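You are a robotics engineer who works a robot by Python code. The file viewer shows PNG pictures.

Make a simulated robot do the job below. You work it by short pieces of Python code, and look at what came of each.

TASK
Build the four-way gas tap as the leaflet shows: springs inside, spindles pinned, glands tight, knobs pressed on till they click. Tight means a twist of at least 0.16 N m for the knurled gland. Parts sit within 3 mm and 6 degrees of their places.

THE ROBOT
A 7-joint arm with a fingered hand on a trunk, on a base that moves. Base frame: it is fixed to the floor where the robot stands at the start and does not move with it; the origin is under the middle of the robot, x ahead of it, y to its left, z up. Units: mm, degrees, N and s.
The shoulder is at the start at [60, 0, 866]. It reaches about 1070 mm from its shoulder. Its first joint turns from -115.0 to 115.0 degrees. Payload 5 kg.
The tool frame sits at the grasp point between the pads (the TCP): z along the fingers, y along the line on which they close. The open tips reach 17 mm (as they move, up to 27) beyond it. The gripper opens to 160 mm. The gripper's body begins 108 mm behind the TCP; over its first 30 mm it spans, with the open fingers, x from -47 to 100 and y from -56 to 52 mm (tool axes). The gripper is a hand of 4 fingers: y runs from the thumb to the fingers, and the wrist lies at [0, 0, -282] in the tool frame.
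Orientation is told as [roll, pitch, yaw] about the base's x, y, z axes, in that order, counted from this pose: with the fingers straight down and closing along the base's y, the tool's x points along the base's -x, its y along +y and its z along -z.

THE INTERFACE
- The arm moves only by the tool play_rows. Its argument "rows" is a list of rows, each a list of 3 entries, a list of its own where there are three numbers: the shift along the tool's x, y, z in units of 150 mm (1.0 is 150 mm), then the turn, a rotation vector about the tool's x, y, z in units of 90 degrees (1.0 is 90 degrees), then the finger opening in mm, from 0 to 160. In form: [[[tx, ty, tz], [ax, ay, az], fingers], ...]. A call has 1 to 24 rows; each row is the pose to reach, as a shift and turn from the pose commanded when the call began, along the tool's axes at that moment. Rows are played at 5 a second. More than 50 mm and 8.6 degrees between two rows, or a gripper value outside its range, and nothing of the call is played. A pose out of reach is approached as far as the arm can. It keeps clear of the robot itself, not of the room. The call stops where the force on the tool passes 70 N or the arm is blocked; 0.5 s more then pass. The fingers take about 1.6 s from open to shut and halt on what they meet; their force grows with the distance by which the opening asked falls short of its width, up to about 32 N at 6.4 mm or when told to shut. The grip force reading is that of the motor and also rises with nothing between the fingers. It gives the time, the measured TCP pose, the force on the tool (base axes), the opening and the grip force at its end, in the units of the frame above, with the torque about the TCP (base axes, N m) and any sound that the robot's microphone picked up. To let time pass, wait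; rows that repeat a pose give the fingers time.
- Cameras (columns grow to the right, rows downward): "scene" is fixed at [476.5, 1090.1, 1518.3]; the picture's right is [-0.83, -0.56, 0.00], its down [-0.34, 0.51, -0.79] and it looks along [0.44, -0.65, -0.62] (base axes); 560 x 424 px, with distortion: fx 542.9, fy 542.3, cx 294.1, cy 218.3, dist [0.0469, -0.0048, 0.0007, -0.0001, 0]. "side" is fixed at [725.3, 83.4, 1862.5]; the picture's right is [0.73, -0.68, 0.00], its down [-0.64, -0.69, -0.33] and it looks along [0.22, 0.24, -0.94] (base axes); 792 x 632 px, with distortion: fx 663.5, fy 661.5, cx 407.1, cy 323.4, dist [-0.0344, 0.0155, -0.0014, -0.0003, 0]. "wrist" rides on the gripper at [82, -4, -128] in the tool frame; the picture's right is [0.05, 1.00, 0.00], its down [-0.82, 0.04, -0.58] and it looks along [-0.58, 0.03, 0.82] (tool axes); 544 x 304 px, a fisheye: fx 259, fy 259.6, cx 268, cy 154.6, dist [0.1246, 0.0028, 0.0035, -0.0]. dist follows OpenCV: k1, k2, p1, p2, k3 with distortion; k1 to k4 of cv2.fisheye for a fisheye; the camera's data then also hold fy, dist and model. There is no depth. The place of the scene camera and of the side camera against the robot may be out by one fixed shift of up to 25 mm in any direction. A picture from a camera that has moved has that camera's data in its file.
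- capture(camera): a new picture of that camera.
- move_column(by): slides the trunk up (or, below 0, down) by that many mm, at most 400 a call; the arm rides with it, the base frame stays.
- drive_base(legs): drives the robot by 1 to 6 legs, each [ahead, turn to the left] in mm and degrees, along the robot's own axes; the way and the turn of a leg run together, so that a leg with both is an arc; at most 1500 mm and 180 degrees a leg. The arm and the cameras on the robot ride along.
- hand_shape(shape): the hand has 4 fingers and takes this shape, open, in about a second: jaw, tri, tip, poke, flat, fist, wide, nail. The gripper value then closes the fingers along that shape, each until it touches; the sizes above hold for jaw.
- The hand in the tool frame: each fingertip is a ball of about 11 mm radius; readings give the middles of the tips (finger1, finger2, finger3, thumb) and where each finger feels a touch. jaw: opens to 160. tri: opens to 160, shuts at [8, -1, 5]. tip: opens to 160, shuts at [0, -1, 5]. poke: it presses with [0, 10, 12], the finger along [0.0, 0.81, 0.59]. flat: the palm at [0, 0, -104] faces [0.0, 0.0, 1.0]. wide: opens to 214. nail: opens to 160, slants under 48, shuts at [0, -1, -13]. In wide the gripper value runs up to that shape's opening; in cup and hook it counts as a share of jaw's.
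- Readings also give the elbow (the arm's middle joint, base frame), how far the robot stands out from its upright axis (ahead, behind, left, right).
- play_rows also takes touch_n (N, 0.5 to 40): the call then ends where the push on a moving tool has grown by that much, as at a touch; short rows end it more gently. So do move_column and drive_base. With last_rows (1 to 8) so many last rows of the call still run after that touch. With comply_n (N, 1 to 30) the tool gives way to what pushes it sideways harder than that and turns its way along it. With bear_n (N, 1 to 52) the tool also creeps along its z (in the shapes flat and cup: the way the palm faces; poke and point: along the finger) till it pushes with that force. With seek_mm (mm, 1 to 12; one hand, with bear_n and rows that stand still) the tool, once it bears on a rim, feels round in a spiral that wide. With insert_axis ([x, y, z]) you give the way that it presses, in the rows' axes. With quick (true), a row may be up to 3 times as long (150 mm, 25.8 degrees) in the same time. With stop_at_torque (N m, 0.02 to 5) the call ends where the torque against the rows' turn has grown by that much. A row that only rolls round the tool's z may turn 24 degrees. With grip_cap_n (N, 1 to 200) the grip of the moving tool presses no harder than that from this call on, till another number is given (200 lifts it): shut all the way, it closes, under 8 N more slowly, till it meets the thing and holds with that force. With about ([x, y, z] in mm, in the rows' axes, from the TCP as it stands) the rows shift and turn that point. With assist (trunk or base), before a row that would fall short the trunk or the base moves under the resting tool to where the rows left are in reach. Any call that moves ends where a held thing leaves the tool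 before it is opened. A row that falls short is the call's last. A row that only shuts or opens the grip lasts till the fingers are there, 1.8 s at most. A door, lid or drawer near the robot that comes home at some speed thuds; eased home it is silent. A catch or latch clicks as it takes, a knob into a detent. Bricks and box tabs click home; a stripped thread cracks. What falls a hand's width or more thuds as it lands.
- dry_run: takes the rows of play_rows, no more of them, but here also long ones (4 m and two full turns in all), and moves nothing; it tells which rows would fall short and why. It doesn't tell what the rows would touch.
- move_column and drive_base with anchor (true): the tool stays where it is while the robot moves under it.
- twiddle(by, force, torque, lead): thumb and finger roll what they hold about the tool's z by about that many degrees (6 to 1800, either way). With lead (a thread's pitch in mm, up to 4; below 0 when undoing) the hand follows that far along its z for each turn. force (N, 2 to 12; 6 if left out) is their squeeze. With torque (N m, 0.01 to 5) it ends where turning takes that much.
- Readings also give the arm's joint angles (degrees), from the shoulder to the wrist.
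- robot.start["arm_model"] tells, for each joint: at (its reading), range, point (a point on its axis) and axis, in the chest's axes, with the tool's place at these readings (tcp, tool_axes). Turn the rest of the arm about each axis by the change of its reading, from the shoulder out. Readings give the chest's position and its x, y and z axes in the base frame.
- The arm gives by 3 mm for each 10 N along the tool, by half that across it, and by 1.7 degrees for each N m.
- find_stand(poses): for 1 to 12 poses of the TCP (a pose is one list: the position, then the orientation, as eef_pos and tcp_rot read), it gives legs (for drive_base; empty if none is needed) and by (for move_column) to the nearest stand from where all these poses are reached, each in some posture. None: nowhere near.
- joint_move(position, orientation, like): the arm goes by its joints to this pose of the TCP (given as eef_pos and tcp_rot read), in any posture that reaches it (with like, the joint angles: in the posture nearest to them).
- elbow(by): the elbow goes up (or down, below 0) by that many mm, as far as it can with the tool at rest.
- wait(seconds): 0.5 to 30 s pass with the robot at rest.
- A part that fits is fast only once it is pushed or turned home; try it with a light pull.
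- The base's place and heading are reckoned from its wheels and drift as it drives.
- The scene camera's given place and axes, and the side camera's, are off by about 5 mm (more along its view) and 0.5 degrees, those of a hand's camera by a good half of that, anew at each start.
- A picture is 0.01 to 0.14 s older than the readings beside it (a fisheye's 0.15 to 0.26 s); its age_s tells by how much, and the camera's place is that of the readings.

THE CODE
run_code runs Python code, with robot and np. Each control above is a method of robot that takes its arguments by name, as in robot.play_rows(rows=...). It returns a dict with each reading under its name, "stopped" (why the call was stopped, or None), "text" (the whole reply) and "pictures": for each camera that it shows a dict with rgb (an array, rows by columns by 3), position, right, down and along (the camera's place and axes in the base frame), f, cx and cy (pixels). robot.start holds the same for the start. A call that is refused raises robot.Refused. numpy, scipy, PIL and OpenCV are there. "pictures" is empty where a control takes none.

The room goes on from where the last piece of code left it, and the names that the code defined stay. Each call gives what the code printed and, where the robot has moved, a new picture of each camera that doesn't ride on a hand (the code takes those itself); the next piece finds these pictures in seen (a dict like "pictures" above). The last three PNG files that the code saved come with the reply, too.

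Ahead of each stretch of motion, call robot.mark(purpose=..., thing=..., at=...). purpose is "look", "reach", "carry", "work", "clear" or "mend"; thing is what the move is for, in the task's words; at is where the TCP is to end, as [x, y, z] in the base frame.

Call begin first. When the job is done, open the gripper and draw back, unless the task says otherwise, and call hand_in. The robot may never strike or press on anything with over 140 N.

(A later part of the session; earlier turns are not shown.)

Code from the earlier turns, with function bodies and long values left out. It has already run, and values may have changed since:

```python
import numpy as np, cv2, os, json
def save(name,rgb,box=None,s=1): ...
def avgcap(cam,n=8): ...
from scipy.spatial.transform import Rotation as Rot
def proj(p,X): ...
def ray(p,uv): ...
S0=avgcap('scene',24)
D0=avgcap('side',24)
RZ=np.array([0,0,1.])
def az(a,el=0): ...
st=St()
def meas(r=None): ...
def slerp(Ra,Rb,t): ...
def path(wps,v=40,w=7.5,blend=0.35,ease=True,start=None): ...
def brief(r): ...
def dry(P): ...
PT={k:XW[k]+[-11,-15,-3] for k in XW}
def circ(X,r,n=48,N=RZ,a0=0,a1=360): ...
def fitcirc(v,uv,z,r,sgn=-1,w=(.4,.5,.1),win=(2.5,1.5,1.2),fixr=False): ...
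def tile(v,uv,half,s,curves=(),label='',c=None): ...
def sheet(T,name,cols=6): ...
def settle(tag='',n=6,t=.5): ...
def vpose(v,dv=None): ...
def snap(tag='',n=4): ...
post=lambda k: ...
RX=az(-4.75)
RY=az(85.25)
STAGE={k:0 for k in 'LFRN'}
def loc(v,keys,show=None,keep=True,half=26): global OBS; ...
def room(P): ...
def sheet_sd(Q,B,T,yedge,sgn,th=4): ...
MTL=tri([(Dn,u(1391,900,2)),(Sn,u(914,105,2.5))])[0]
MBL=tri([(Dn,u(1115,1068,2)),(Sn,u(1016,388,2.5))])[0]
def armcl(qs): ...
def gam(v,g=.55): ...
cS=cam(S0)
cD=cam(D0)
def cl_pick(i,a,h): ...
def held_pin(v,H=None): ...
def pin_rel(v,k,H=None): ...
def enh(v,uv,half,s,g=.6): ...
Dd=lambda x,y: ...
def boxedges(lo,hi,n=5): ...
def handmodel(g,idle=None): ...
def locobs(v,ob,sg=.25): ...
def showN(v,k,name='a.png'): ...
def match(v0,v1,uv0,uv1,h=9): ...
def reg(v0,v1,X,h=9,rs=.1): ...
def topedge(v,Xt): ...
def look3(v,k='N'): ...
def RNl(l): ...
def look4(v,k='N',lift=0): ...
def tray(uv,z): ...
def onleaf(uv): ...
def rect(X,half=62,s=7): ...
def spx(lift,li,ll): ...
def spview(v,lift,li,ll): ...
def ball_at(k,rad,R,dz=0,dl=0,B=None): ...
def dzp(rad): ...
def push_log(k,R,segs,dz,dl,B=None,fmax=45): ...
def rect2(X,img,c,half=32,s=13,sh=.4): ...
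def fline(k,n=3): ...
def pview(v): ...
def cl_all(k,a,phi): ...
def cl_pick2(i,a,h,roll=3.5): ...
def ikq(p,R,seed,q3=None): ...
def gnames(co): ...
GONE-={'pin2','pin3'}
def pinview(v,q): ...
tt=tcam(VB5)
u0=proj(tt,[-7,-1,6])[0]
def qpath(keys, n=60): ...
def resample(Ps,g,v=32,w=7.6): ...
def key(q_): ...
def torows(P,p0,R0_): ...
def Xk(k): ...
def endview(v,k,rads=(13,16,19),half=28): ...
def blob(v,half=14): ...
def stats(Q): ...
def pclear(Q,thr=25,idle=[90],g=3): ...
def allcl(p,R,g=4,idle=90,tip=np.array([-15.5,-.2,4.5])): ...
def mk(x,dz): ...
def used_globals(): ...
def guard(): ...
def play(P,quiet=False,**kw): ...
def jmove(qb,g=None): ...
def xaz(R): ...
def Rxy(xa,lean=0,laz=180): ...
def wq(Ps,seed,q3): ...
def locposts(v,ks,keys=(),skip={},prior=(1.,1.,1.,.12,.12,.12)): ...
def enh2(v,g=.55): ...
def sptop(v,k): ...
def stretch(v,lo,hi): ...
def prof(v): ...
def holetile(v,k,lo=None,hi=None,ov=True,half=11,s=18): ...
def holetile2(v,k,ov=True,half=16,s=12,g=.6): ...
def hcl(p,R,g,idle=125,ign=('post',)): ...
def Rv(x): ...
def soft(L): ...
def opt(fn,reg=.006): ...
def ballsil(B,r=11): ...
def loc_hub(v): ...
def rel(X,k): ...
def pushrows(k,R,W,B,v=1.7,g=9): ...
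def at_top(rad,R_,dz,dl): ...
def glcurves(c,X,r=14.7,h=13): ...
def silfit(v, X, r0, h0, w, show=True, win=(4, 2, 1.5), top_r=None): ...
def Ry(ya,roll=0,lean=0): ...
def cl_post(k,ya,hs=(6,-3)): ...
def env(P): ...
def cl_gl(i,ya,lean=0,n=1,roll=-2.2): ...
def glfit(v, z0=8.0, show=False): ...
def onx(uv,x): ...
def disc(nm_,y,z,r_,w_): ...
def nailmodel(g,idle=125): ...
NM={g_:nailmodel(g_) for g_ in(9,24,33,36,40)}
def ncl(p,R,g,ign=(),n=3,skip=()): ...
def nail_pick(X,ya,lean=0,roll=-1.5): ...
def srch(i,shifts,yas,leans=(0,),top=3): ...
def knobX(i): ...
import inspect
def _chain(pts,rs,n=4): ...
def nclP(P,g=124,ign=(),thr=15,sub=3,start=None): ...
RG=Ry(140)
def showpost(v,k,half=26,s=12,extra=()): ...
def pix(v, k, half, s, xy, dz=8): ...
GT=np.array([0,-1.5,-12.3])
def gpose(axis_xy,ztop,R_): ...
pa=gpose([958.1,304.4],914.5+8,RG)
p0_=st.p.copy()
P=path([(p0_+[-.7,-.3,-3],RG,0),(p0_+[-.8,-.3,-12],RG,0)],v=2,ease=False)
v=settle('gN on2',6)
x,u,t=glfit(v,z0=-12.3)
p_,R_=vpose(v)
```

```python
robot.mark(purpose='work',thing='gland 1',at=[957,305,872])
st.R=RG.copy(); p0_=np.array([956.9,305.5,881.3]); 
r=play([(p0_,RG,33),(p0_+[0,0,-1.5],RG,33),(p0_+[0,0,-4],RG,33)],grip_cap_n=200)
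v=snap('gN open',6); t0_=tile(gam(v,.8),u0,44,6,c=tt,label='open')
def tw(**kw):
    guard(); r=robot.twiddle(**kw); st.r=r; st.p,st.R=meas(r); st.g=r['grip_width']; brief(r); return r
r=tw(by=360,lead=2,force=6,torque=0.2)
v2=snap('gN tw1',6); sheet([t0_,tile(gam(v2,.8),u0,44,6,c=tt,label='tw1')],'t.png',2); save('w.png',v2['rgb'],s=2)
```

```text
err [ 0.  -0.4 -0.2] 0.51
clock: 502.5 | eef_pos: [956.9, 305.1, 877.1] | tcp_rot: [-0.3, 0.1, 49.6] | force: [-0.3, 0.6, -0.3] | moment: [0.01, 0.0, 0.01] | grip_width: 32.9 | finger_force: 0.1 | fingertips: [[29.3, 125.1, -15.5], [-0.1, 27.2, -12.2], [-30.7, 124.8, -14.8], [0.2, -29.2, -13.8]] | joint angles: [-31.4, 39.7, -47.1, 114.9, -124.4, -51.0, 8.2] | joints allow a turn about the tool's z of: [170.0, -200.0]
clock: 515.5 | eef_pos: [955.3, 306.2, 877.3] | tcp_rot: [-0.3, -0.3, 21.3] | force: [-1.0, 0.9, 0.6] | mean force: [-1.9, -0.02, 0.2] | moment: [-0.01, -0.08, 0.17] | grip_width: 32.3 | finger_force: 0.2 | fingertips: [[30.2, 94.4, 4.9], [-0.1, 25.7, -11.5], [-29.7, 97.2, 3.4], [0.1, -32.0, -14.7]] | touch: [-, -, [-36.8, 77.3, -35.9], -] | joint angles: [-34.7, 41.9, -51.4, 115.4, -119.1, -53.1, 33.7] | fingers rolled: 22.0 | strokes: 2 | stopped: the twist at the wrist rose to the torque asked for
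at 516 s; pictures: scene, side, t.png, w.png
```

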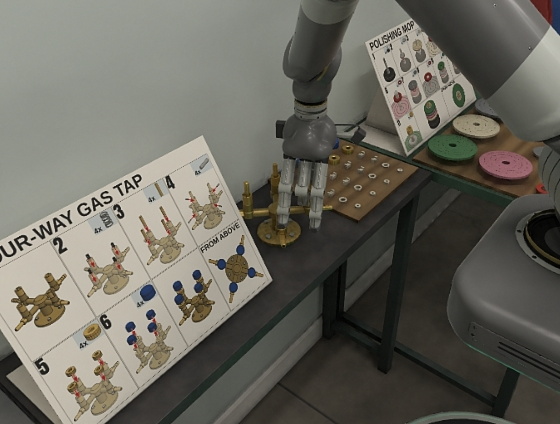

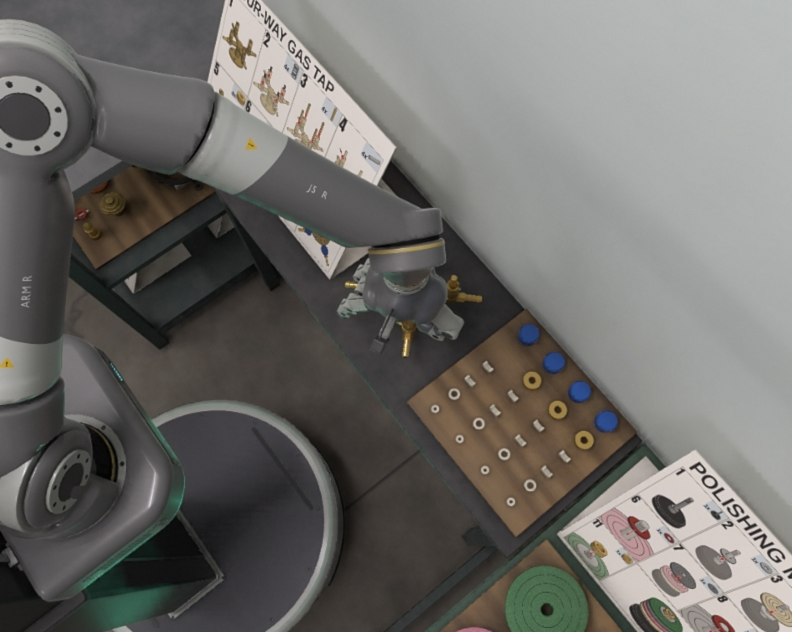

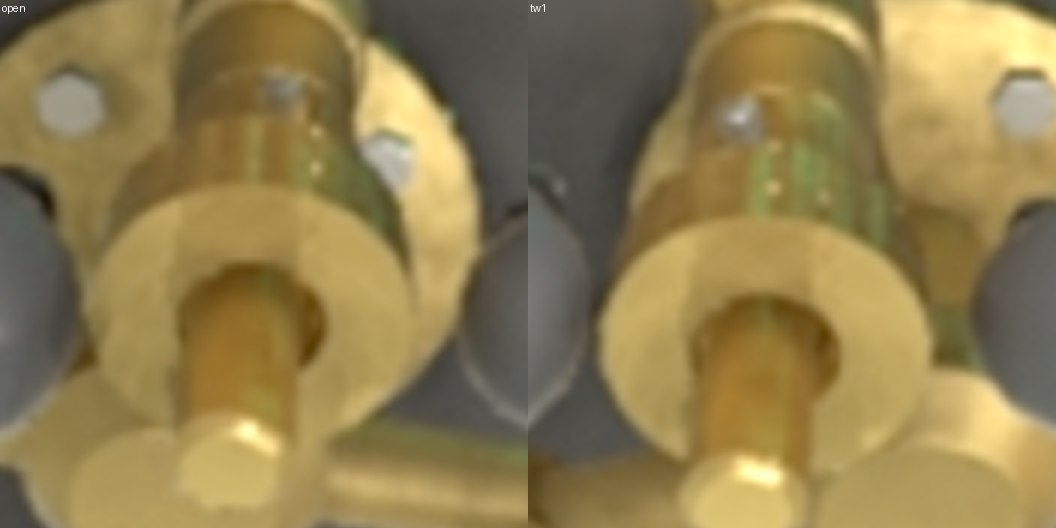

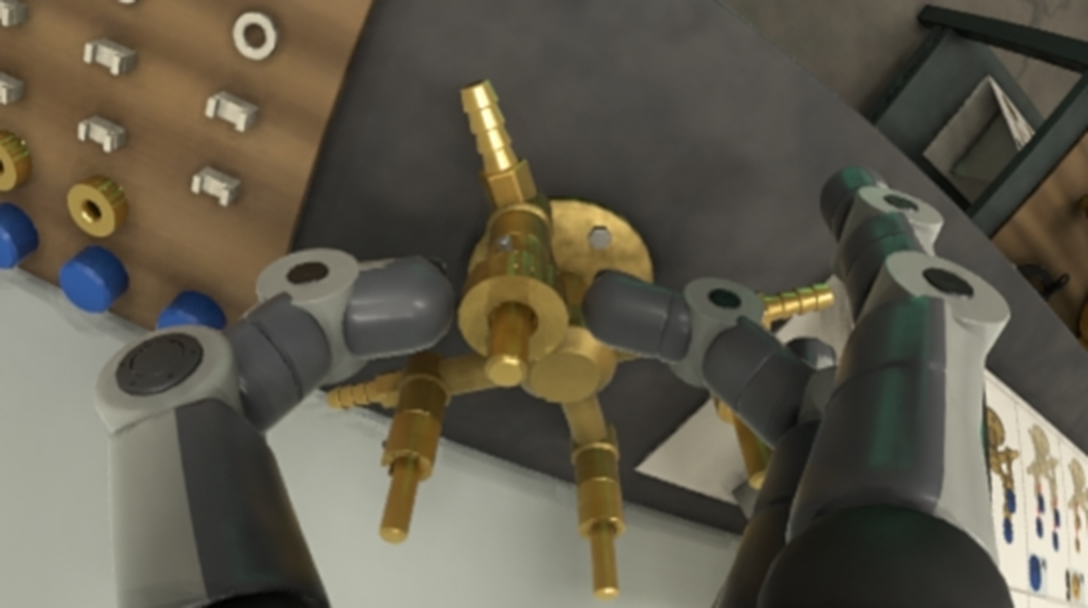

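```python
nm,C,r_=NM[33]
for n_ in ('thumb','fing','tipF','tipT'): print(n_,np.round(np.c_[C[nm==n_],r_[nm==n_]],1).tolist())
print({k:np.round(PT[k],1) for k in PT}); print([np.round(knobX(i),1) for i in (1,2,3,4)])
```

```text
thumb [[0.0, -59.5, -30.0, 12.5], [0.0, -63.4, -38.0, 14.0], [0.0, -67.3, -46.0, 15.5], [0.0, -71.2, -54.0, 17.0], [0.0, -71.2, -54.0, 17.0], [0.0, -67.0, -60.6, 16.7], [0.0, -62.8, -67.1, 16.4], [0.0, -58.7, -73.7, 16.1], [0.0, -54.5, -80.3, 15.9], [0.0, -50.3, -86.9, 15.6], [0.0, -46.2, -93.4, 15.3], [0.0, -42.0, -100.0, 15.0]]
fing [[0.0, 55.5, -29.0, 10.5], [0.0, 57.4, -38.0, 12.0], [0.0, 59.3, -47.0, 13.5], [0.0, 61.2, -56.0, 15.0], [0.0, 61.2, -56.0, 15.0], [0.0, 58.0, -63.3, 14.7], [0.0, 54.8, -70.7, 14.3], [0.0, 51.6, -78.0, 14.0], [0.0, 48.4, -85.3, 13.7], [0.0, 45.2, -92.7, 13.3], [0.0, 42.0, -100.0, 13.0]]
tipF [[0.0, 27.3, -12.3, 10.5], [0.0, 35.3, -14.5, 10.3], [0.0, 43.4, -16.8, 10.2], [0.0, 51.4, -19.0, 10.0]]
tipT [[0.0, -29.8, -13.8, 11.5], [0.0, -37.5, -15.6, 11.5], [0.0, -45.2, -17.4, 11.5], [0.0, -52.9, -19.2, 11.5]]
{'postL': array([965.4, 392.2, 883.9]), 'postFar': array([1052.9,  384.7,  883.9]), 'postR': array([1045.3,  297.3,  883.9]), 'postNear': array([957.9, 304.8, 884. ]), 'hub': array([1005.3,  344.7,  852. ]), 'knob1': array([1102.8,  168.8,  808.6]), 'knob4': array([1087. ,  -16.4,  808.6]), 'gl1': array([1045.1,  183.1,  802.1]), 'gl4': array([1039.8,  -13. ,  802. ]), 'sph1': array([943.4, 181.5, 794.1]), 'sph4': array([928. ,  -3.5, 794.1]), 'pinh1': array([903.8, 184.9, 795. ]), 'pinh4': array([888.2,  -0.1, 795. ]), 'bc1': array([879.5, 225.4, 789.2]), 'bc2': array([857.8, -42.2, 789.2]), 'bc3': array([1136.4,  204.1,  789.2]), 'nozL': array([924.9, 426.5, 826.6]), 'nozNear': array([911.8, 265.9, 827.2]), 'pink':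 array([ 665.6, -143.8,  808.3]), 'green': array([ 804.1, -154.7,  803.1]), 'red': array([ 561.8, -107.6,  793.5]), 'grey': array([ 602.6, -273.6,  793. ]), 'cream': array([ 791.3, -299.2,  805. ]), 'leafBR': array([922.8, 471.6, 771.9]), 'leafTR': array([1074.5,  458.3, 1038.1]), 'gl2': array([1050.2,  110.5,  802.1]), 'gl3': array([1044.9,   48.8,  802.1]), 'knob2': array([1097.3,  104.9,  807.4]), 'knob3': array([1091.3,   43.9,  807.4]), 'sph2': array([938.3, 119.9, 794.1]), 'sph3': array([933.1,  58.1, 794.1]), 'pinh2': array([898.4, 123.4, 795. ]), 'pinh3': array([893.4,  61.6, 795. ])}
[array([1102.6,  168.3,  809. ]), array([1097.5,  106.5,  809. ]), array([1092.3,   44.8,  809. ]), array([1087.1,  -16.9,  809. ])]
at 516 s; pictures: none, as the robot has not moved
```

```python
def srch2(i,shifts,yas,g=33,top=4,gone=()):
    old=set(GONE); GONE.update(gone)
    for sx,sy in shifts:
        res=[]
        for ya in yas:
            X=PT[f'gl{i}']+RX*sx+RY*sy; R_=Ry(ya,-1.5); p_=np.r_[X[:2],802.1]-R_@np.array([0,-1.3,-13.4])
            c_=ncl(p_,R_,g,ign=(f'gland{i}',),n=6); c_=[x for x in c_ if not x[1].endswith(('board','table')) ]; res.append((c_[0][0],ya,c_[:3]))
        print('gl',i,(sx,sy),*[x[1:] for x in sorted(res,reverse=True)[:top]],sep='\n    ')
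    GONE.clear(); GONE.update(old)
srch2(4,[(0,0)],range(0,360,3))
srch2(2,[(0,0)],range(0,360,3))
srch2(3,[(0,0)],range(0,360,3),gone=['gland4'])
srch2(2,[(0,0)],range(0,360,3),gone=['gland4','gland3'])
srch2(3,[(0,0)],range(0,360,3),gone=['gland4','gland2'])
```

```text
gl
    4
    (0, 0)
    (126, [(3.5, 'idle-cup3'), (3.8, 'jointF-cradle3'), (4.1, 'idle-cradle2')])
    (111, [(-0.2, 'idle-cradle2'), (1.1, 'jointF-gland3'), (3.3, 'jointF-cradle3')])
    (129, [(-0.5, 'idle-cradle2'), (0.3, 'cam-mop'), (2.0, 'idle-cup3')])
    (123, [(-0.9, 'idle-cradle2'), (3.9, 'jointF-cradle3'), (7.6, 'idle-cup3')])
gl
    2
    (0, 0)
    (210, [(-2.0, 'jointT-knob2'), (-1.3, 'jointT-knob1'), (3.3, 'tipF-cradle2')])
    (141, [(-2.4, 'jointT-knob2'), (-0.9, 'jointT-knob3'), (2.9, 'tipF-cradle2')])
    (138, [(-2.9, 'jointT-knob3'), (-0.2, 'jointT-knob2'), (2.1, 'idle-cup1')])
    (213, [(-3.0, 'jointT-knob1'), (0.1, 'jointT-knob2'), (2.0, 'idle-cup3')])
gl
    3
    (0, 0)
    (210, [(-2.0, 'jointT-knob3'), (-1.3, 'jointT-knob2'), (3.3, 'tipF-cradle3')])
    (141, [(-2.4, 'jointT-knob3'), (-0.9, 'jointT-knob4'), (2.8, 'tipF-cradle3')])
    (138, [(-2.8, 'jointT-knob4'), (-0.2, 'jointT-knob3'), (2.1, 'idle-cup2')])
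    (213, [(-3.0, 'jointT-knob2'), (0.1, 'jointT-knob3'), (2.0, 'idle-cup4')])
gl
    2
    (0, 0)
    (84, [(16.8, 'box-wall'), (18.4, 'jointF-knob1'), (19.6, 'jointT-knob3')])
    (87, [(16.3, 'box-wall'), (16.4, 'jointT-knob3'), (21.6, 'jointF-knob1')])
    (81, [(15.2, 'jointF-knob1'), (17.4, 'box-wall'), (19.1, 'jointT-cradle3')])
    (90, [(13.1, 'jointT-knob3'), (16.0, 'box-wall'), (20.2, 'jointF-cradle1')])
gl
    3
    (0, 0)
    (99, [(3.7, 'idle-cradle1'), (3.7, 'jointT-knob4'), (11.3, 'jointF-cradle2')])
    (102, [(-0.2, 'idle-cradle1'), (1.0, 'jointT-knob4'), (8.5, 'jointF-cradle2')])
    (66, [(-0.7, 'idle-knob1'), (1.4, 'jointF-knob2'), (1.7, 'idle-wall')])
    (96, [(-1.3, 'idle-cradle1'), (6.7, 'jointT-knob4'), (13.3, 'idle-knob1')])
at 516 s; pictures: none, as the robot has not moved
```

```python
def ncl2(p,R,g,ign,n=3):
    return [x for x in ncl(p,R,g,ign=ign,n=8) if not x[1].endswith(('board','table'))][:n]
def slant(i,gone,yas,ds,side=1,hs=(0,2,3,4,5)):
    old=set(GONE); GONE.update(gone); out=[]
    for ya in yas:
        R_=Ry(ya,-1.5)
        for d in ds:
            X=PT[f'gl{i}']+az(ya)*d*side; p_=np.r_[X[:2],802.1]-R_@np.array([0,-1.3-2*side,-13.4])
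            e=ncl2(p_,R_,33,(f'gland{i}',))
            if e[0][0]>1:
                s=[ncl2(p_-az(ya)*(d+1.5)*side+RZ*h,R_,33,(f'gland{i}',),1)[0] for h in hs]
                out.append((e[0][0],ya,d,e,[x[0] for x in s],s[0][1]))
    GONE.clear(); GONE.update(old)
    for o in sorted(out,reverse=True)[:8]: print(i,side,o)
for i,gone in((2,['gland4']),(3,['gland4'])):
    slant(i,gone,list(range(110,240,3)),(0,3,6,9,12))
```

```text
3 1 (1.3, 215, 6, [(1.3, 'jointF-cradle4'), (1.3, 'jointT-knob3'), (2.0, 'idle-cup4')], [-3.3, -2.7, -2.7, -2.7, -2.3], 'jointT-knob2')
at 516 s; pictures: none, as the robot has not moved
```

```python
def best_at(i,sx,sy,gone,yas=range(60,300,3)):
    old=set(GONE); GONE.update(gone); res=[]
    for ya in yas:
        X=PT[f'gl{i}']+RX*sx+RY*sy; R_=Ry(ya,-1.5); p_=np.r_[X[:2],802.1]-R_@np.array([0,-1.3,-13.4])
        c_=ncl2(p_,R_,33,(f'gland{i}',),2); res.append((c_[0][0],ya,c_))
    GONE.clear(); GONE.update(old); return max(res)
import time; t0=time.time()
for i in (2,3):
    for sx,sy in [(-6,0),(-10,0),(-14,0),(-6,6),(-10,10),(0,10),(0,15),(0,20),(-6,-6),(-10,-10),(0,-10),(0,-15),(0,-20)]:
        if (i==2 and sy<0) or (i==3 and sy>0): continue
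        print(i,(sx,sy),best_at(i,sx,sy,['gland4']))
print(time.time()-t0)
```

```text
2 (-6, 0) (-0.2, 216, [(-0.2, 'jointT-knob1'), (0.4, 'idle-cradle4')])
2 (-10, 0) (1.0, 132, [(1.0, 'thumb-knob3'), (1.0, 'tipF-cradle2')])
2 (-14, 0) (1.0, 129, [(1.0, 'tipF-cradle2'), (2.4, 'jointF-cradle1')])
2 (-6, 6) (2.0, 63, [(2.0, 'idle-wall'), (2.4, 'jointT-cradle3')])
2 (-10, 10) (4.3, 66, [(4.3, 'jointT-cradle3'), (5.8, 'jointT-gland3')])
2 (0, 10) (1.0, 111, [(1.0, 'jointF-cradle1'), (3.2, 'thumb-knob3')])
2 (0, 15) (3.3, 108, [(3.3, 'jointF-cradle1'), (4.2, 'jointT-gland3')])
2 (0, 20) (5.8, 105, [(5.8, 'jointT-gland3'), (5.9, 'jointF-cradle1')])
3 (-6, 0) (0.3, 108, [(0.3, 'idle-cradle1'), (1.9, 'jointF-cradle2')])
3 (-10, 0) (1.0, 219, [(1.0, 'thumb-knob2'), (1.4, 'tipF-cradle3')])
3 (-14, 0) (1.3, 222, [(1.3, 'tipF-cradle3'), (1.9, 'jointF-cradle4')])
3 (-6, -6) (2.6, 105, [(2.6, 'idle-cradle1'), (3.1, 'jointF-gland2')])
3 (-10, -10) (3.0, 102, [(3.0, 'idle-cradle1'), (5.4, 'jointF-gland2')])
3 (0, -10) (0.6, 66, [(0.6, 'jointF-gland2'), (1.7, 'idle-wall')])
3 (0, -15) (2.5, 102, [(2.5, 'jointF-gland2'), (2.8, 'jointT-knob4')])
3 (0, -20) (5.7, 99, [(5.7, 'jointF-gland2'), (7.0, 'jointT-knob4')])
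9.54059648513794
at 516 s; pictures: none, as the robot has not moved
```

```python
STAGE['N']=2
def gpick(X,ya,roll=-1.5): R_=Ry(ya,roll); return np.r_[X[:2],802.1]-R_@np.array([0,-1.3,-13.4]),R_
p4,R4=gpick(PT['gl4'],126)
axN=np.array([957.6,305.0,0]); 
pa=gpose(axN,894.3,Ry(122)); pb=gpose(axN,945,Ry(126))
P=path([(pa,Ry(120),38),(pb,Ry(126),38),(np.array([1000,170,930]),R4,36),(p4+[0,0,60],R4,35),(p4+[0,0,32],R4,35)],v=40,w=6)
print(len(P)); nclP(P,g=133,thr=14)
QQ=wq(P,st.r['joint angles'],st.r['joint angles'][2]); print(np.round(QQ[[0,-1]]),armcl(QQ)); print(dry(P))
print(ncl(p4,R4,33,ign=('gland4',),n=10))
```

```text
14
ncl: [('idle-postL', (-5.3, 0)), ('idle-postN', (-0.6, 5)), ('tipT-postN', (1.3, 0)), ('idle-cradle3', (7.3, 13))]
[[ -34.   42.  -51.  115. -120.  -54.   31.]
 [   8.   72.  -51.   64. -103.  -81.   15.]] {'wall': 53.8}
every row is in reach
fingertips at the last pose, as now bent (base frame): [[958.0, 47.0, 818.0], [1022.0, 8.0, 832.0], [1004.0, 85.0, 820.0], [1055.0, -37.0, 833.0]]
[(3.5, 'idle-cup3'), (3.8, 'jointF-cradle3'), (4.1, 'idle-cradle2'), (4.4, 'cam-mop'), (4.4, 'jointT-board'), (6.8, 'tipT-table'), (8.2, 'tipT-knob4'), (10.8, 'tipF-cradle4'), (11.3, 'jointT-green'), (14.6, 'jointF-gland3')]
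at 516 s; pictures: scene, side
```

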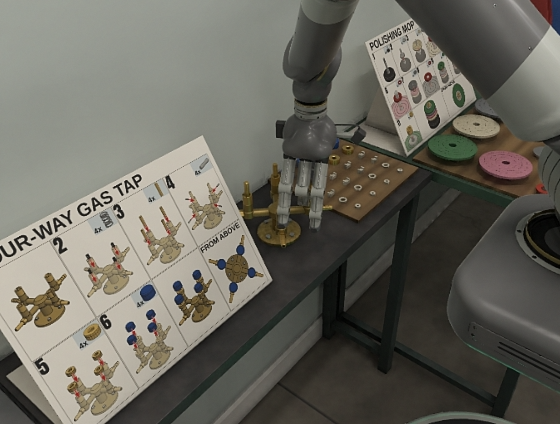

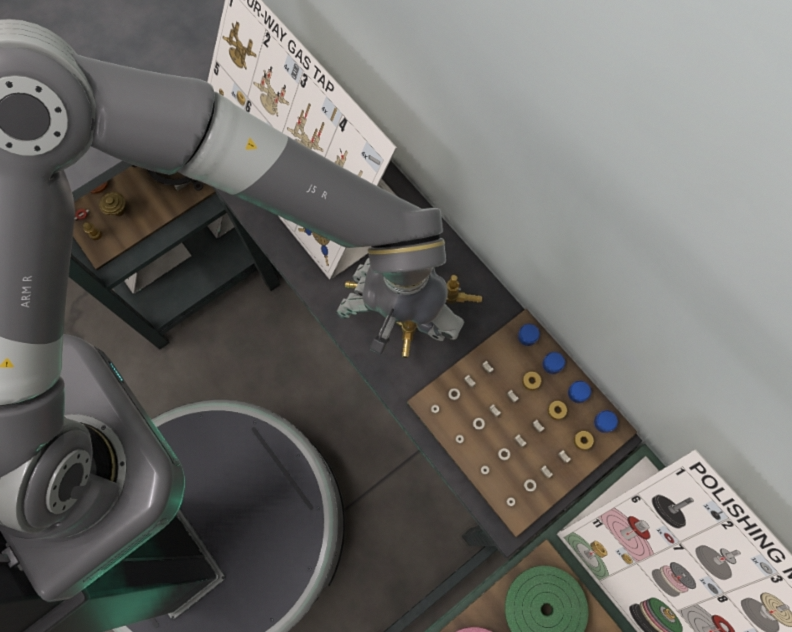

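```python
robot.mark(purpose='reach',thing='gland 4',at=p4.tolist())
pb=gpose(axN,958,Ry(126))
P=path([(pa,Ry(121),38),(pb,Ry(126),38),(np.array([1005,170,945]),R4,36),(p4+[0,4,75],R4,35),(p4+[0,0,32],R4,35)],v=40,w=6)
nclP(P,g=133,thr=14)
r=play(P)
v=settle('g4 hover',6); save('w.png',v['rgb'],s=2)
p_,R_=loc(v,['gl4','gl3','sph4','sph3','pinh4'],show='t.png',keep=False)
```

```text
ncl: [('idle-postL', (-5.3, 0)), ('tipT-postN', (1.3, 0)), ('idle-cradle3', (7.3, 14)), ('idle-postN', (13.2, 6))]
err [-3.5  -0.97 -2.14] 0.73
clock: 519.0 | eef_pos: [1035.3, -12.6, 818.6] | tcp_rot: [1.5, 0.2, 35.3] | force: [1.5, -0.3, 0.0] | moment: [-0.04, -0.01, -0.01] | grip_width: 35.3 | finger_force: 0.1 | fingertips: [[30.5, 124.9, -14.4], [-0.2, 28.4, -10.6], [-29.7, 121.7, -11.8], [0.1, -32.0, -14.7]] | joint angles: [11.1, 68.5, -42.9, 64.2, -113.5, -76.0, 17.1] | joints allow a turn about the tool's z of: [150.0, -210.0]
loc g4 hover dv [ 0.31 -0.02 -0.21 -0.04  0.08 -0.04] true-cmd [-2.24 -0.01 -0.86] [-0.13  0.09 -0.67] res [-0.01  0.05 -0.07 -0.19  0.01  0.72 -0.04 -0.03  0.1  -0.14] [('gl4', np.float64(14.49), 48), ('gl3', np.float64(14.4), 27), ('sph4', np.float64(9.29), 17), ('sph3', np.float64(9.13), 48), ('pinh4', np.float64(6.25), 0)]
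at 519 s; pictures: scene, side, w.png, t.png
```

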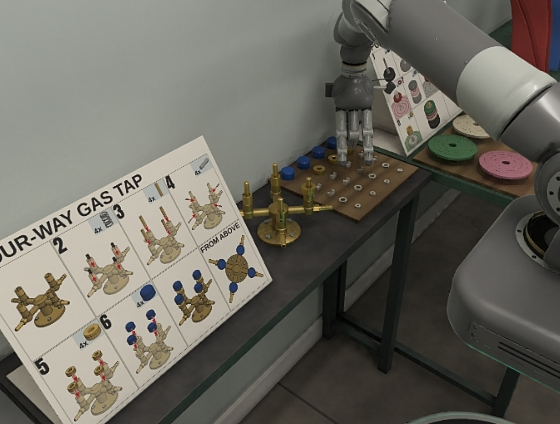

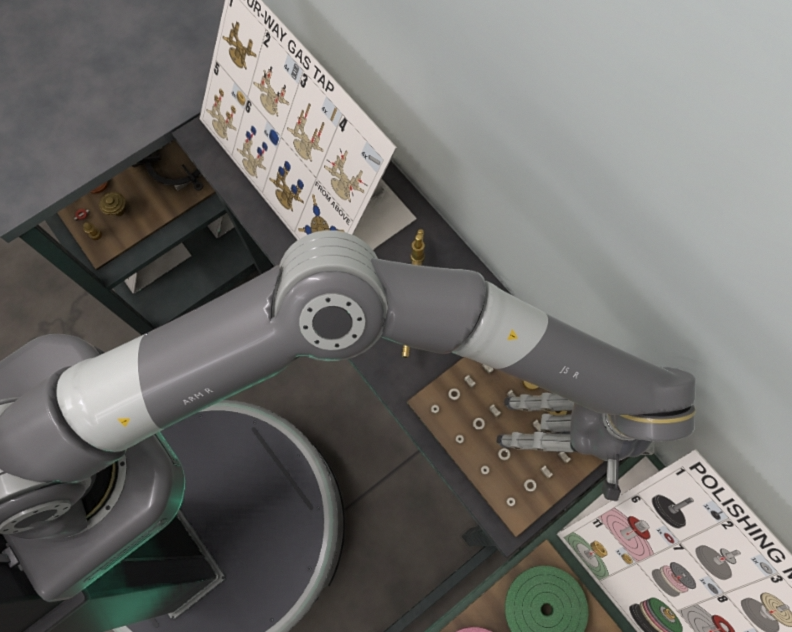

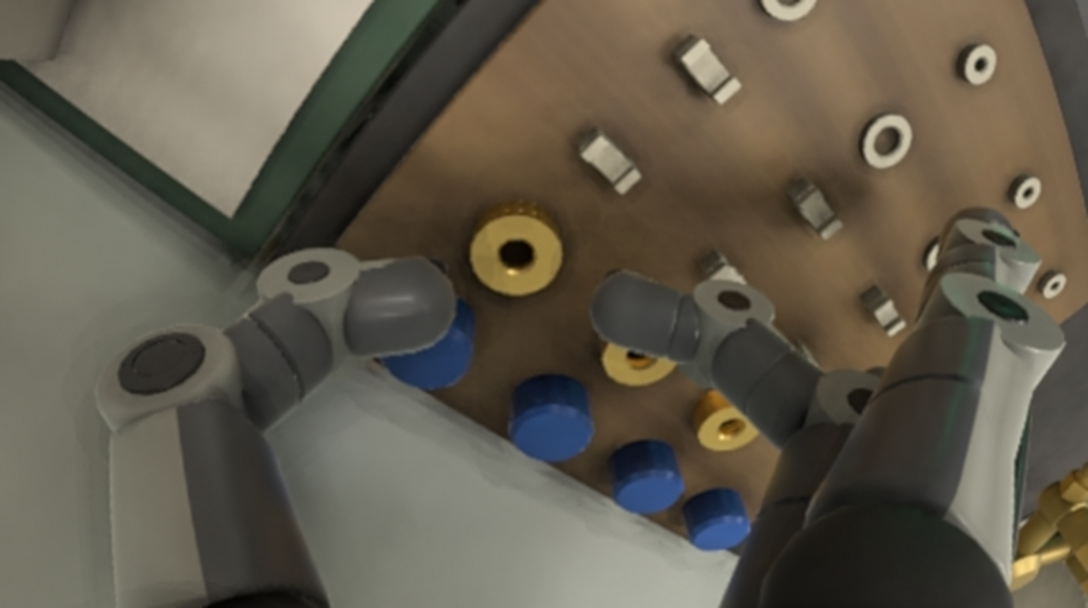

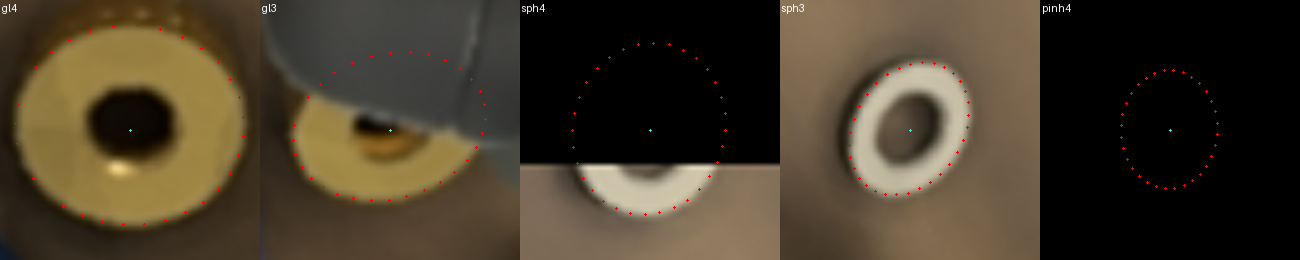

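```python
st.p,st.R=p_.copy(),R_.copy()
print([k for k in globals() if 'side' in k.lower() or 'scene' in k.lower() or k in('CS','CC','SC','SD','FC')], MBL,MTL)
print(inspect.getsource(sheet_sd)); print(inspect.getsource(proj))
nm,C,r_=NM[33]; print(np.c_[C[nm=='cam'],r_[nm=='cam']])
```

```text
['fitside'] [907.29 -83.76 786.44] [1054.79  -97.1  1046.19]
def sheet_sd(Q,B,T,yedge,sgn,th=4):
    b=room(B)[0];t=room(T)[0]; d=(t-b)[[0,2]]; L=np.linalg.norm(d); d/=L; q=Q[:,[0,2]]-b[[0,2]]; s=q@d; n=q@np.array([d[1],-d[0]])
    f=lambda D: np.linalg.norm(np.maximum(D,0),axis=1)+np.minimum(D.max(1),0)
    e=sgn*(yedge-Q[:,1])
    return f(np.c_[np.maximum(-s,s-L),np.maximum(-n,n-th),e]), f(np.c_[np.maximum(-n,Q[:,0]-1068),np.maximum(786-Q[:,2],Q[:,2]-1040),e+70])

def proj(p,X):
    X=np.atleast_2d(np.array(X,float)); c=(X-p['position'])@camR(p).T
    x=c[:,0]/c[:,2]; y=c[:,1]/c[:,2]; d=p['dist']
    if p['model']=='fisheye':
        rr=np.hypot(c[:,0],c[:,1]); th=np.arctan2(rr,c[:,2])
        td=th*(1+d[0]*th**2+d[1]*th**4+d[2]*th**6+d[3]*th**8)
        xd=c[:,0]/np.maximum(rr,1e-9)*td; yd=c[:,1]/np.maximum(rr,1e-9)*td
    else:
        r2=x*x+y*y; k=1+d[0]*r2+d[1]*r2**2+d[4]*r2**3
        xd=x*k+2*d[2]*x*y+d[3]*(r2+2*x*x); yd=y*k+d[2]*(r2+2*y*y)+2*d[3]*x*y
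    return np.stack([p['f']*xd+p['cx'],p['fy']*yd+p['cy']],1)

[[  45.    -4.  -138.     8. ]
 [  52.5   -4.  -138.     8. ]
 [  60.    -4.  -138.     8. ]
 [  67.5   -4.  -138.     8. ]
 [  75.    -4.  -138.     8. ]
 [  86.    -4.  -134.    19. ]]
at 519 s; pictures: none, as the robot has not moved
```

```python
print(cS['position'],cD['position'],S0['position'],D0['position'])
def fixed_view(name,X,half,s_,curves):
    im=avgcap(name,4); c=cD if (np.linalg.norm(cD['position']-im['position'])<np.linalg.norm(cS['position']-im['position'])) else cS
    return tile(im,proj(c,X)[0],half,s_,curves,name,c=c)
camc=p_+R_@np.array([86,-4,-134.]); ed=np.array([MBL+(MTL-MBL)*t for t in np.linspace(0,1,25)])
sph=np.r_[circ(camc,19,20),camc[None]]; fin=p4+R4@np.array([86,-4,-134.])
sheet([fixed_view('side',camc,60,5,[ed,sph,circ(fin,19,20)]),fixed_view('scene',camc,50,6,[ed,sph,circ(fin,19,20)])],'t.png',2)
print(room(camc),room(fin),room(MBL),room(MTL))
```

```text
[ 476.73 1071.2  1511.67] [ 726.04   62.19 1848.13] [ 476.5 1090.1 1518.3] [ 725.3   83.4 1862.5]
[[973.16  13.44 953.95]] [[975.94  12.61 922.59]] [[911.11  -8.34 786.44]] [[1059.21   -9.42 1046.19]]
at 519 s; pictures: t.png
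```

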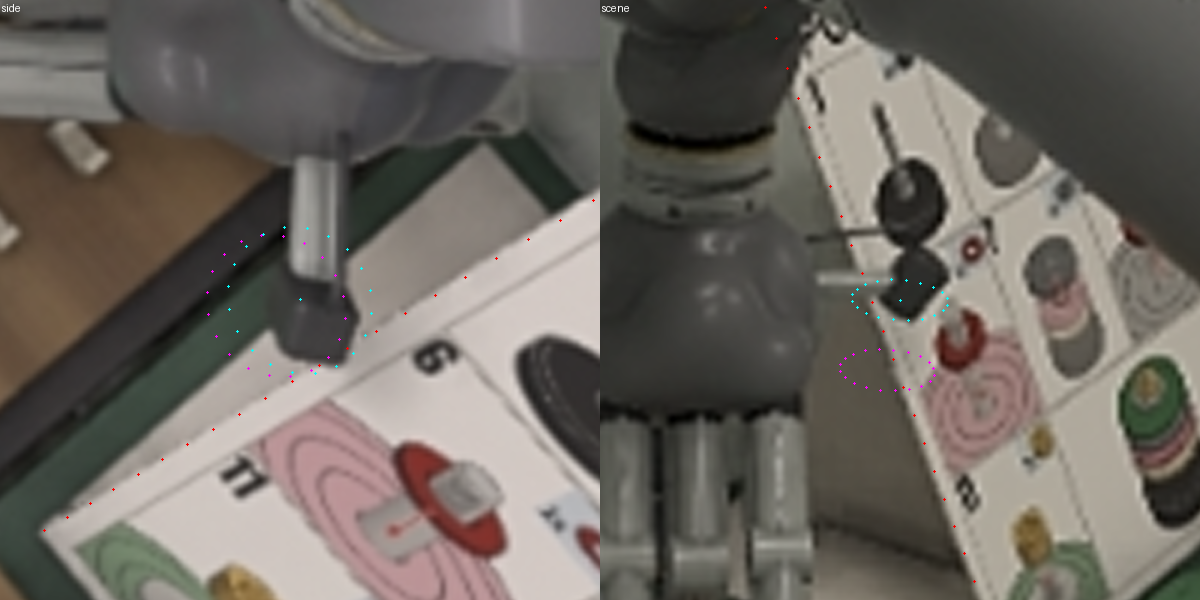

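```python
uS=proj(cS,camc)[0]; uD=proj(cD,camc)[0]
def rayD(xy): return ray(cD,uD-60+np.array(xy)/5)[0]
def rayS(xy): return ray(cS,uS-50+np.array(xy)/6)[0]
def tri2(a,b):
    A=np.c_[a,-b]; t=np.linalg.lstsq(A,cS['position']-cD['position'],rcond=None)[0]; return .5*(cD['position']+a*t[0]+cS['position']+b*t[1]),np.linalg.norm(cD['position']+a*t[0]-cS['position']-b*t[1])
Hc,e=tri2(rayD((314,318)),rayS((315,280))); print('housing',R_.T@(Hc-p_),e)
nD=np.cross(rayD((45,520)),rayD((598,190))); nS=np.cross(rayS((195,72)),rayS((375,598)))
d=np.cross(nD,nS); d/=np.linalg.norm(d)*np.sign(d[2]); X0=np.linalg.solve(np.array([nD,nS,RZ]),[nD@cD['position'],nS@cS['position'],920]); print('edge',room(X0),room(X0+d*100)-room(X0))
ax_=np.array([[.05,1,0],[-.82,.04,-.58],[-.58,.03,.82]]); 
import itertools
Hloc=R_.T@(Hc-p_)
def boxpts(p,R,c0=Hloc,h=(10,10,12)): 
    G=np.array([q for q in itertools.product(np.linspace(-1,1,5),repeat=3) if np.sum(np.abs(q)==1)>=2]); return p+(c0+(G*h)@ax_)@R.T
def mopgap(p,R):
    B=boxpts(p,R); e=B-X0; nrm=np.cross(d,RY); nrm/=np.linalg.norm(nrm); nrm*=np.sign(nrm[2]); a=e@nrm; b=e@np.cross(nrm,d); b*=np.sign(np.cross(nrm,d)@RY)
    return np.min(np.hypot(np.maximum(np.maximum(a,-a-4),0),np.maximum(b,0))).round(1)
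for ya in(126,124,122):
    for lean in(0,2,-2,4,-4):
        R2=Ry(ya,-1.5,lean); p2=np.r_[PT['gl4'][:2],802.1]-R2@np.array([0,-1.3,-13.4]); print(ya,lean,mopgap(p2,R2),[x for x in ncl2(p2,R2,33,('gland4','mop'),3)])
sheet([fixed_view('side',camc,60,5,[X0+np.outer(np.linspace(-100,100,21),d),boxpts(p_,R_)]),fixed_view('scene',camc,50,6,[X0+np.outer(np.linspace(-100,100,21),d),boxpts(p_,R_)])],'t.png',2)
```

```text
housing [  91.24   -5.78 -141.5 ] 0.6016420287276584
edge [[985.58  -6.63 920.  ]] [[47.46 -0.34 88.02]]
126 0 7.2 [(3.5, 'idle-cup3'), (3.8, 'jointF-cradle3'), (4.1, 'idle-cradle2')]
126 2 9.2 [(3.6, 'idle-cradle2'), (3.6, 'jointF-cradle3'), (4.5, 'idle-cup3')]
126 -2 5.7 [(2.5, 'idle-cup3'), (3.9, 'jointF-cradle3'), (4.5, 'idle-cradle2')]
126 4 10.7 [(3.1, 'idle-cradle2'), (3.5, 'jointF-cradle3'), (5.6, 'idle-cup3')]
126 -4 5.1 [(1.6, 'idle-cup3'), (4.1, 'jointF-cradle3'), (4.9, 'idle-cradle2')]
124 0 10.1 [(0.7, 'idle-cradle2'), (3.6, 'jointF-cradle3'), (6.0, 'idle-cup3')]
124 2 11.8 [(-0.0, 'idle-cradle2'), (3.5, 'jointF-cradle3'), (6.9, 'idle-cup3')]
124 -2 8.8 [(1.4, 'idle-cradle2'), (3.8, 'jointF-cradle3'), (5.1, 'idle-cup3')]
124 4 13.5 [(-0.6, 'idle-cradle2'), (3.4, 'jointF-cradle3'), (7.9, 'idle-cup3')]
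124 -4 8.2 [(2.2, 'idle-cradle2'), (3.9, 'jointF-cradle3'), (4.3, 'idle-cup3')]
122 0 13.0 [(-2.3, 'idle-cradle2'), (4.3, 'jointF-cradle3'), (9.2, 'idle-cup3')]
122 2 14.5 [(-3.2, 'idle-cradle2'), (4.3, 'jointF-cradle3'), (10.0, 'idle-cup3')]
122 -2 12.0 [(-1.4, 'idle-cradle2'), (4.3, 'jointF-cradle3'), (8.5, 'idle-cup3')]
122 4 16.3 [(-4.0, 'idle-cradle2'), (4.2, 'jointF-cradle3'), (10.2, 'tipT-knob4')]
122 -4 11.4 [(-0.4, 'idle-cradle2'), (4.3, 'jointF-cradle3'), (7.7, 'idle-cup3')]
at 519 s; pictures: t.png
```

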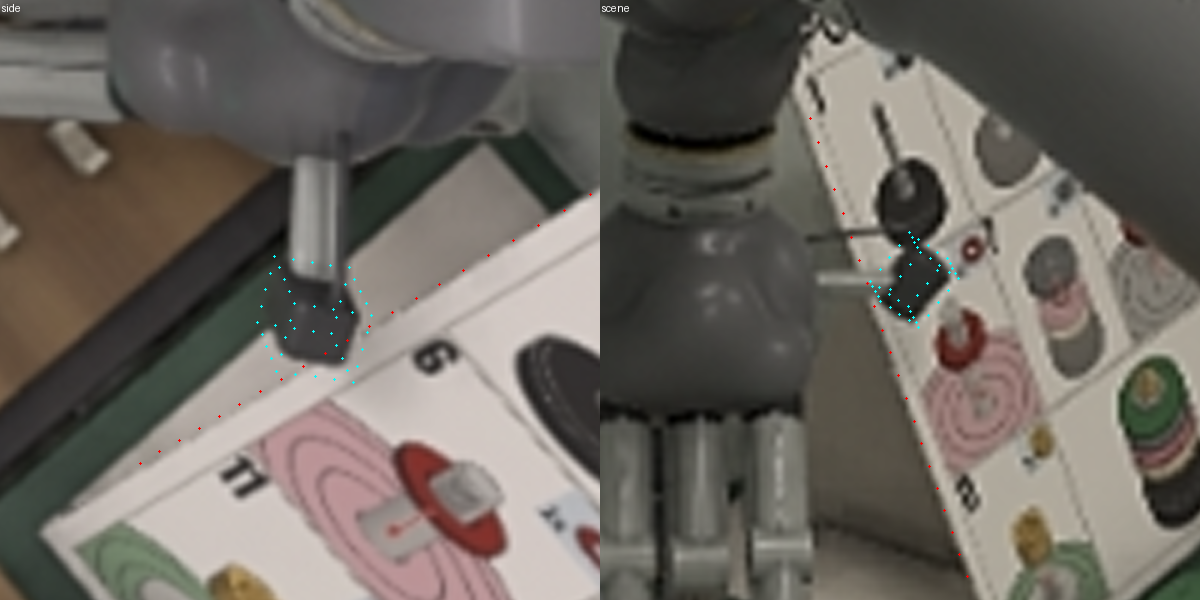

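```python
def descend(pT,RT,g,over=2.5,touch=2.5,g0=None):
    h=st.p[2]-pT[2]; zs=[]; z=h
    while z>-over:
        z-=5 if z>12 else (3 if z>5 else 1.5); zs.append(max(z,-over))
    p0,R0_=st.p.copy(),st.R.copy(); P=[]
    for i,z in enumerate(zs):
        t=min(1,(i+1)/max(2,len(zs)*.35)); P.append((np.r_[p0[:2]+(pT[:2]-p0[:2])*t,pT[2]+z],slerp(R0_,RT,t),g))
    return play(P,touch_n=touch)
r=descend(p4,R4,35)
v=settle('g4 down',6); x,u,t=glfit(v,z0=-13.4); print(np.round(x,3),u); brief(st.r); t.save('t.png'); save('w.png',v['rgb'],s=2)
X,rr,e,n,uv=fitcirc(v,u,802.1,14.4,w=(.6,.6,-.2)); p_,R_=vpose(v); print('gland in tool',R_.T@(X-p_),rr,n)
```

```text
[resync] [ 0.8  -0.47  2.16]
clock: 522.0 | eef_pos: [1039.6, -12.1, 788.4] | tcp_rot: [1.4, 0.2, 35.9] | force: [-0.6, 0.0, 1.0] | moment: [-0.06, -0.04, 0.01] | grip_width: 35.3 | finger_force: 0.0 | fingertips: [[30.5, 124.9, -14.4], [-0.2, 28.4, -10.6], [-29.7, 121.7, -11.8], [0.1, -32.0, -14.7]] | touch: [-, -, -, [0.3, -31.2, -2.3]] | joint angles: [11.5, 71.6, -42.4, 62.8, -112.9, -73.9, 15.9] | joints allow a turn about the tool's z of: [150.0, -200.0] | stopped in row 10: the force on the tool changed by as much as was asked; the commanded pose now lies on the row's line, as far along as the tool got
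[  0.72  -0.75 -13.69   0.02  -0.02] [260.62 153.66]
clock: 522.5 | eef_pos: [1039.6, -12.1, 788.4] | tcp_rot: [1.4, 0.2, 35.9] | force: [-0.7, -0.1, 0.9] | mean force: [0.23, 0.38, 0.91] | moment: [-0.04, -0.05, 0.02] | grip_width: 35.3 | finger_force: 0.0 | fingertips: [[30.5, 124.9, -14.4], [-0.2, 28.4, -10.6], [-29.7, 121.7, -11.8], [0.1, -32.0, -14.7]] | touch: [-, -, -, [0.4, -31.1, -1.1]] | joint angles: [11.6, 71.6, -42.4, 62.8, -112.9, -73.9, 15.9]
gland in tool [  0.28  -0.74 -13.05] 14.424133292725912 48
at 523 s; pictures: scene, side, t.png, w.png
```

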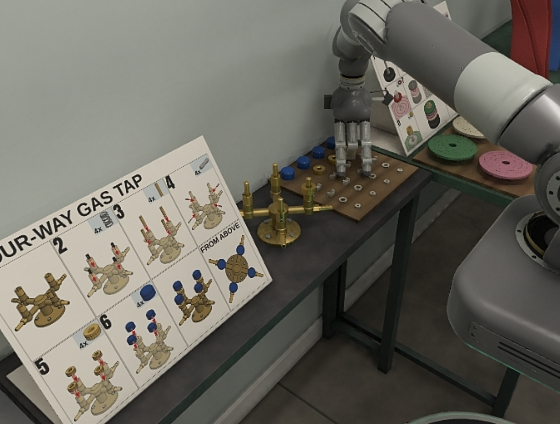

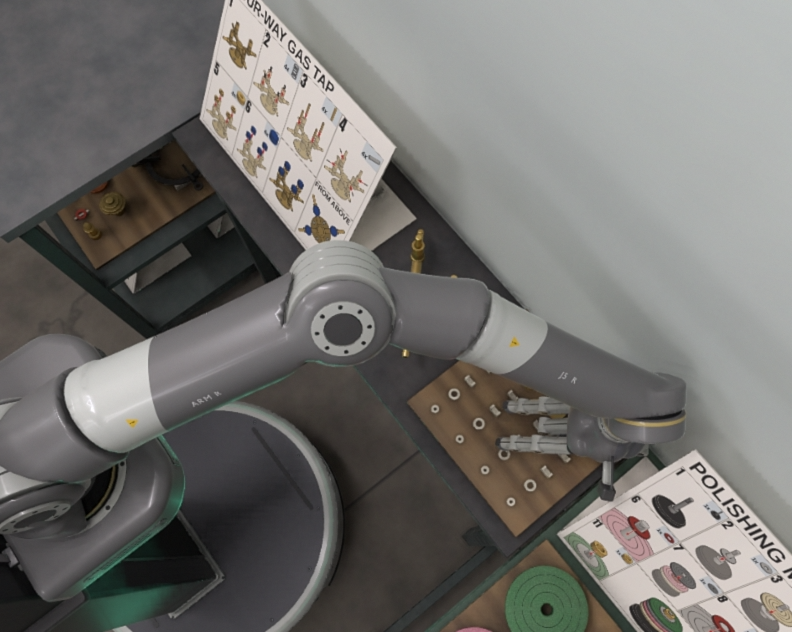

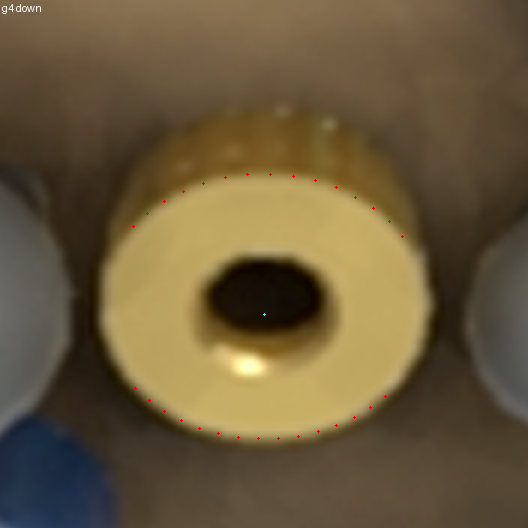

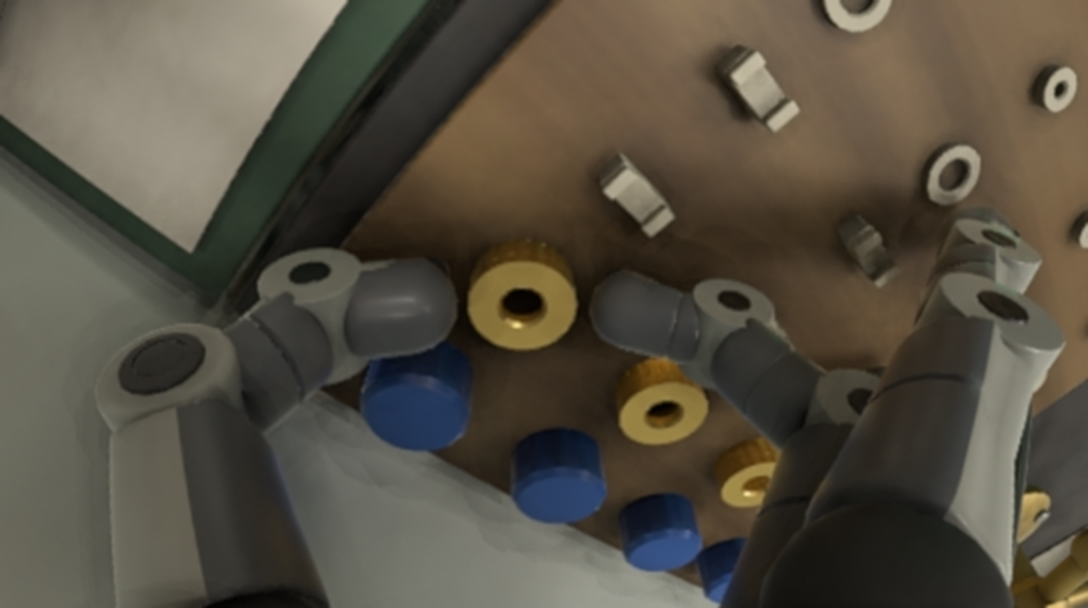

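```python
def pinch_lift(RT,name,at,dz=1.3,cap=8):
    st.R=st.R.copy(); p0=st.p.copy()
    r=play([(p0-RZ*dz,st.R,st.g),(p0-RZ*dz,st.R,0),(p0-RZ*dz,st.R,0)],grip_cap_n=cap)
    robot.mark(purpose='carry',thing=name,at=list(map(float,at)))
    r=play([(p0+RZ*2.5,st.R,0),(p0+RZ*7,st.R,0)])
    v=snap('lift',5); x,u,t=glfit(v,z0=-12.3); print(np.round(x,3),u); t.save('t.png'); save('w.png',v['rgb'],s=2); return v
v=pinch_lift(R4,'gland 4',post('R'))
```

```text
err [-1.3  1.9  2.3] 0.62
clock: 524.2 | eef_pos: [1038.3, -10.2, 789.4] | tcp_rot: [2.0, 0.3, 35.8] | force: [-0.9, 2.4, 4.5] | mean force: [-0.21, 0.62, 2.88] | moment: [0.38, 0.32, -0.06] | grip_width: 23.3 | finger_force: 8.5 | fingertips: [[30.1, 114.8, -6.1], [0.3, 20.4, -11.5], [-30.1, 113.6, -6.1], [0.0, -27.7, -13.9]] | touch: [[36.9, 114.6, -0.1], [0.1, 12.7, -11.7], [-32.2, 113.4, 2.2], [0.2, -16.2, -13.2]] | joint angles: [11.9, 71.8, -42.1, 62.1, -112.9, -75.0, 16.8] | joints allow a turn about the tool's z of: [150.0, -200.0]
err [-1.9  0.9  1.4] 0.32
clock: 525.0 | eef_pos: [1037.7, -11.2, 796.8] | tcp_rot: [1.7, 0.2, 35.8] | force: [-2.5, 2.6, 1.1] | moment: [0.13, 0.11, -0.02] | grip_width: 23.3 | finger_force: 7.7 | fingertips: [[30.1, 104.4, 0.4], [0.3, 20.4, -11.5], [-29.7, 104.9, -0.4], [0.0, -27.7, -13.9]] | touch: [[27.9, 99.2, 1.0], [0.5, 11.9, -10.8], [-30.4, 105.9, 10.0], [0.5, -15.7, -12.7]] | joint angles: [11.5, 70.9, -42.5, 63.0, -113.0, -74.9, 16.4] | joints allow a turn about the tool's z of: [150.0, -200.0]
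[  0.45  -2.04 -13.52   0.02  -0.01] [258.19 153.76]
at 525 s; pictures: scene, side, t.png, w.png
```

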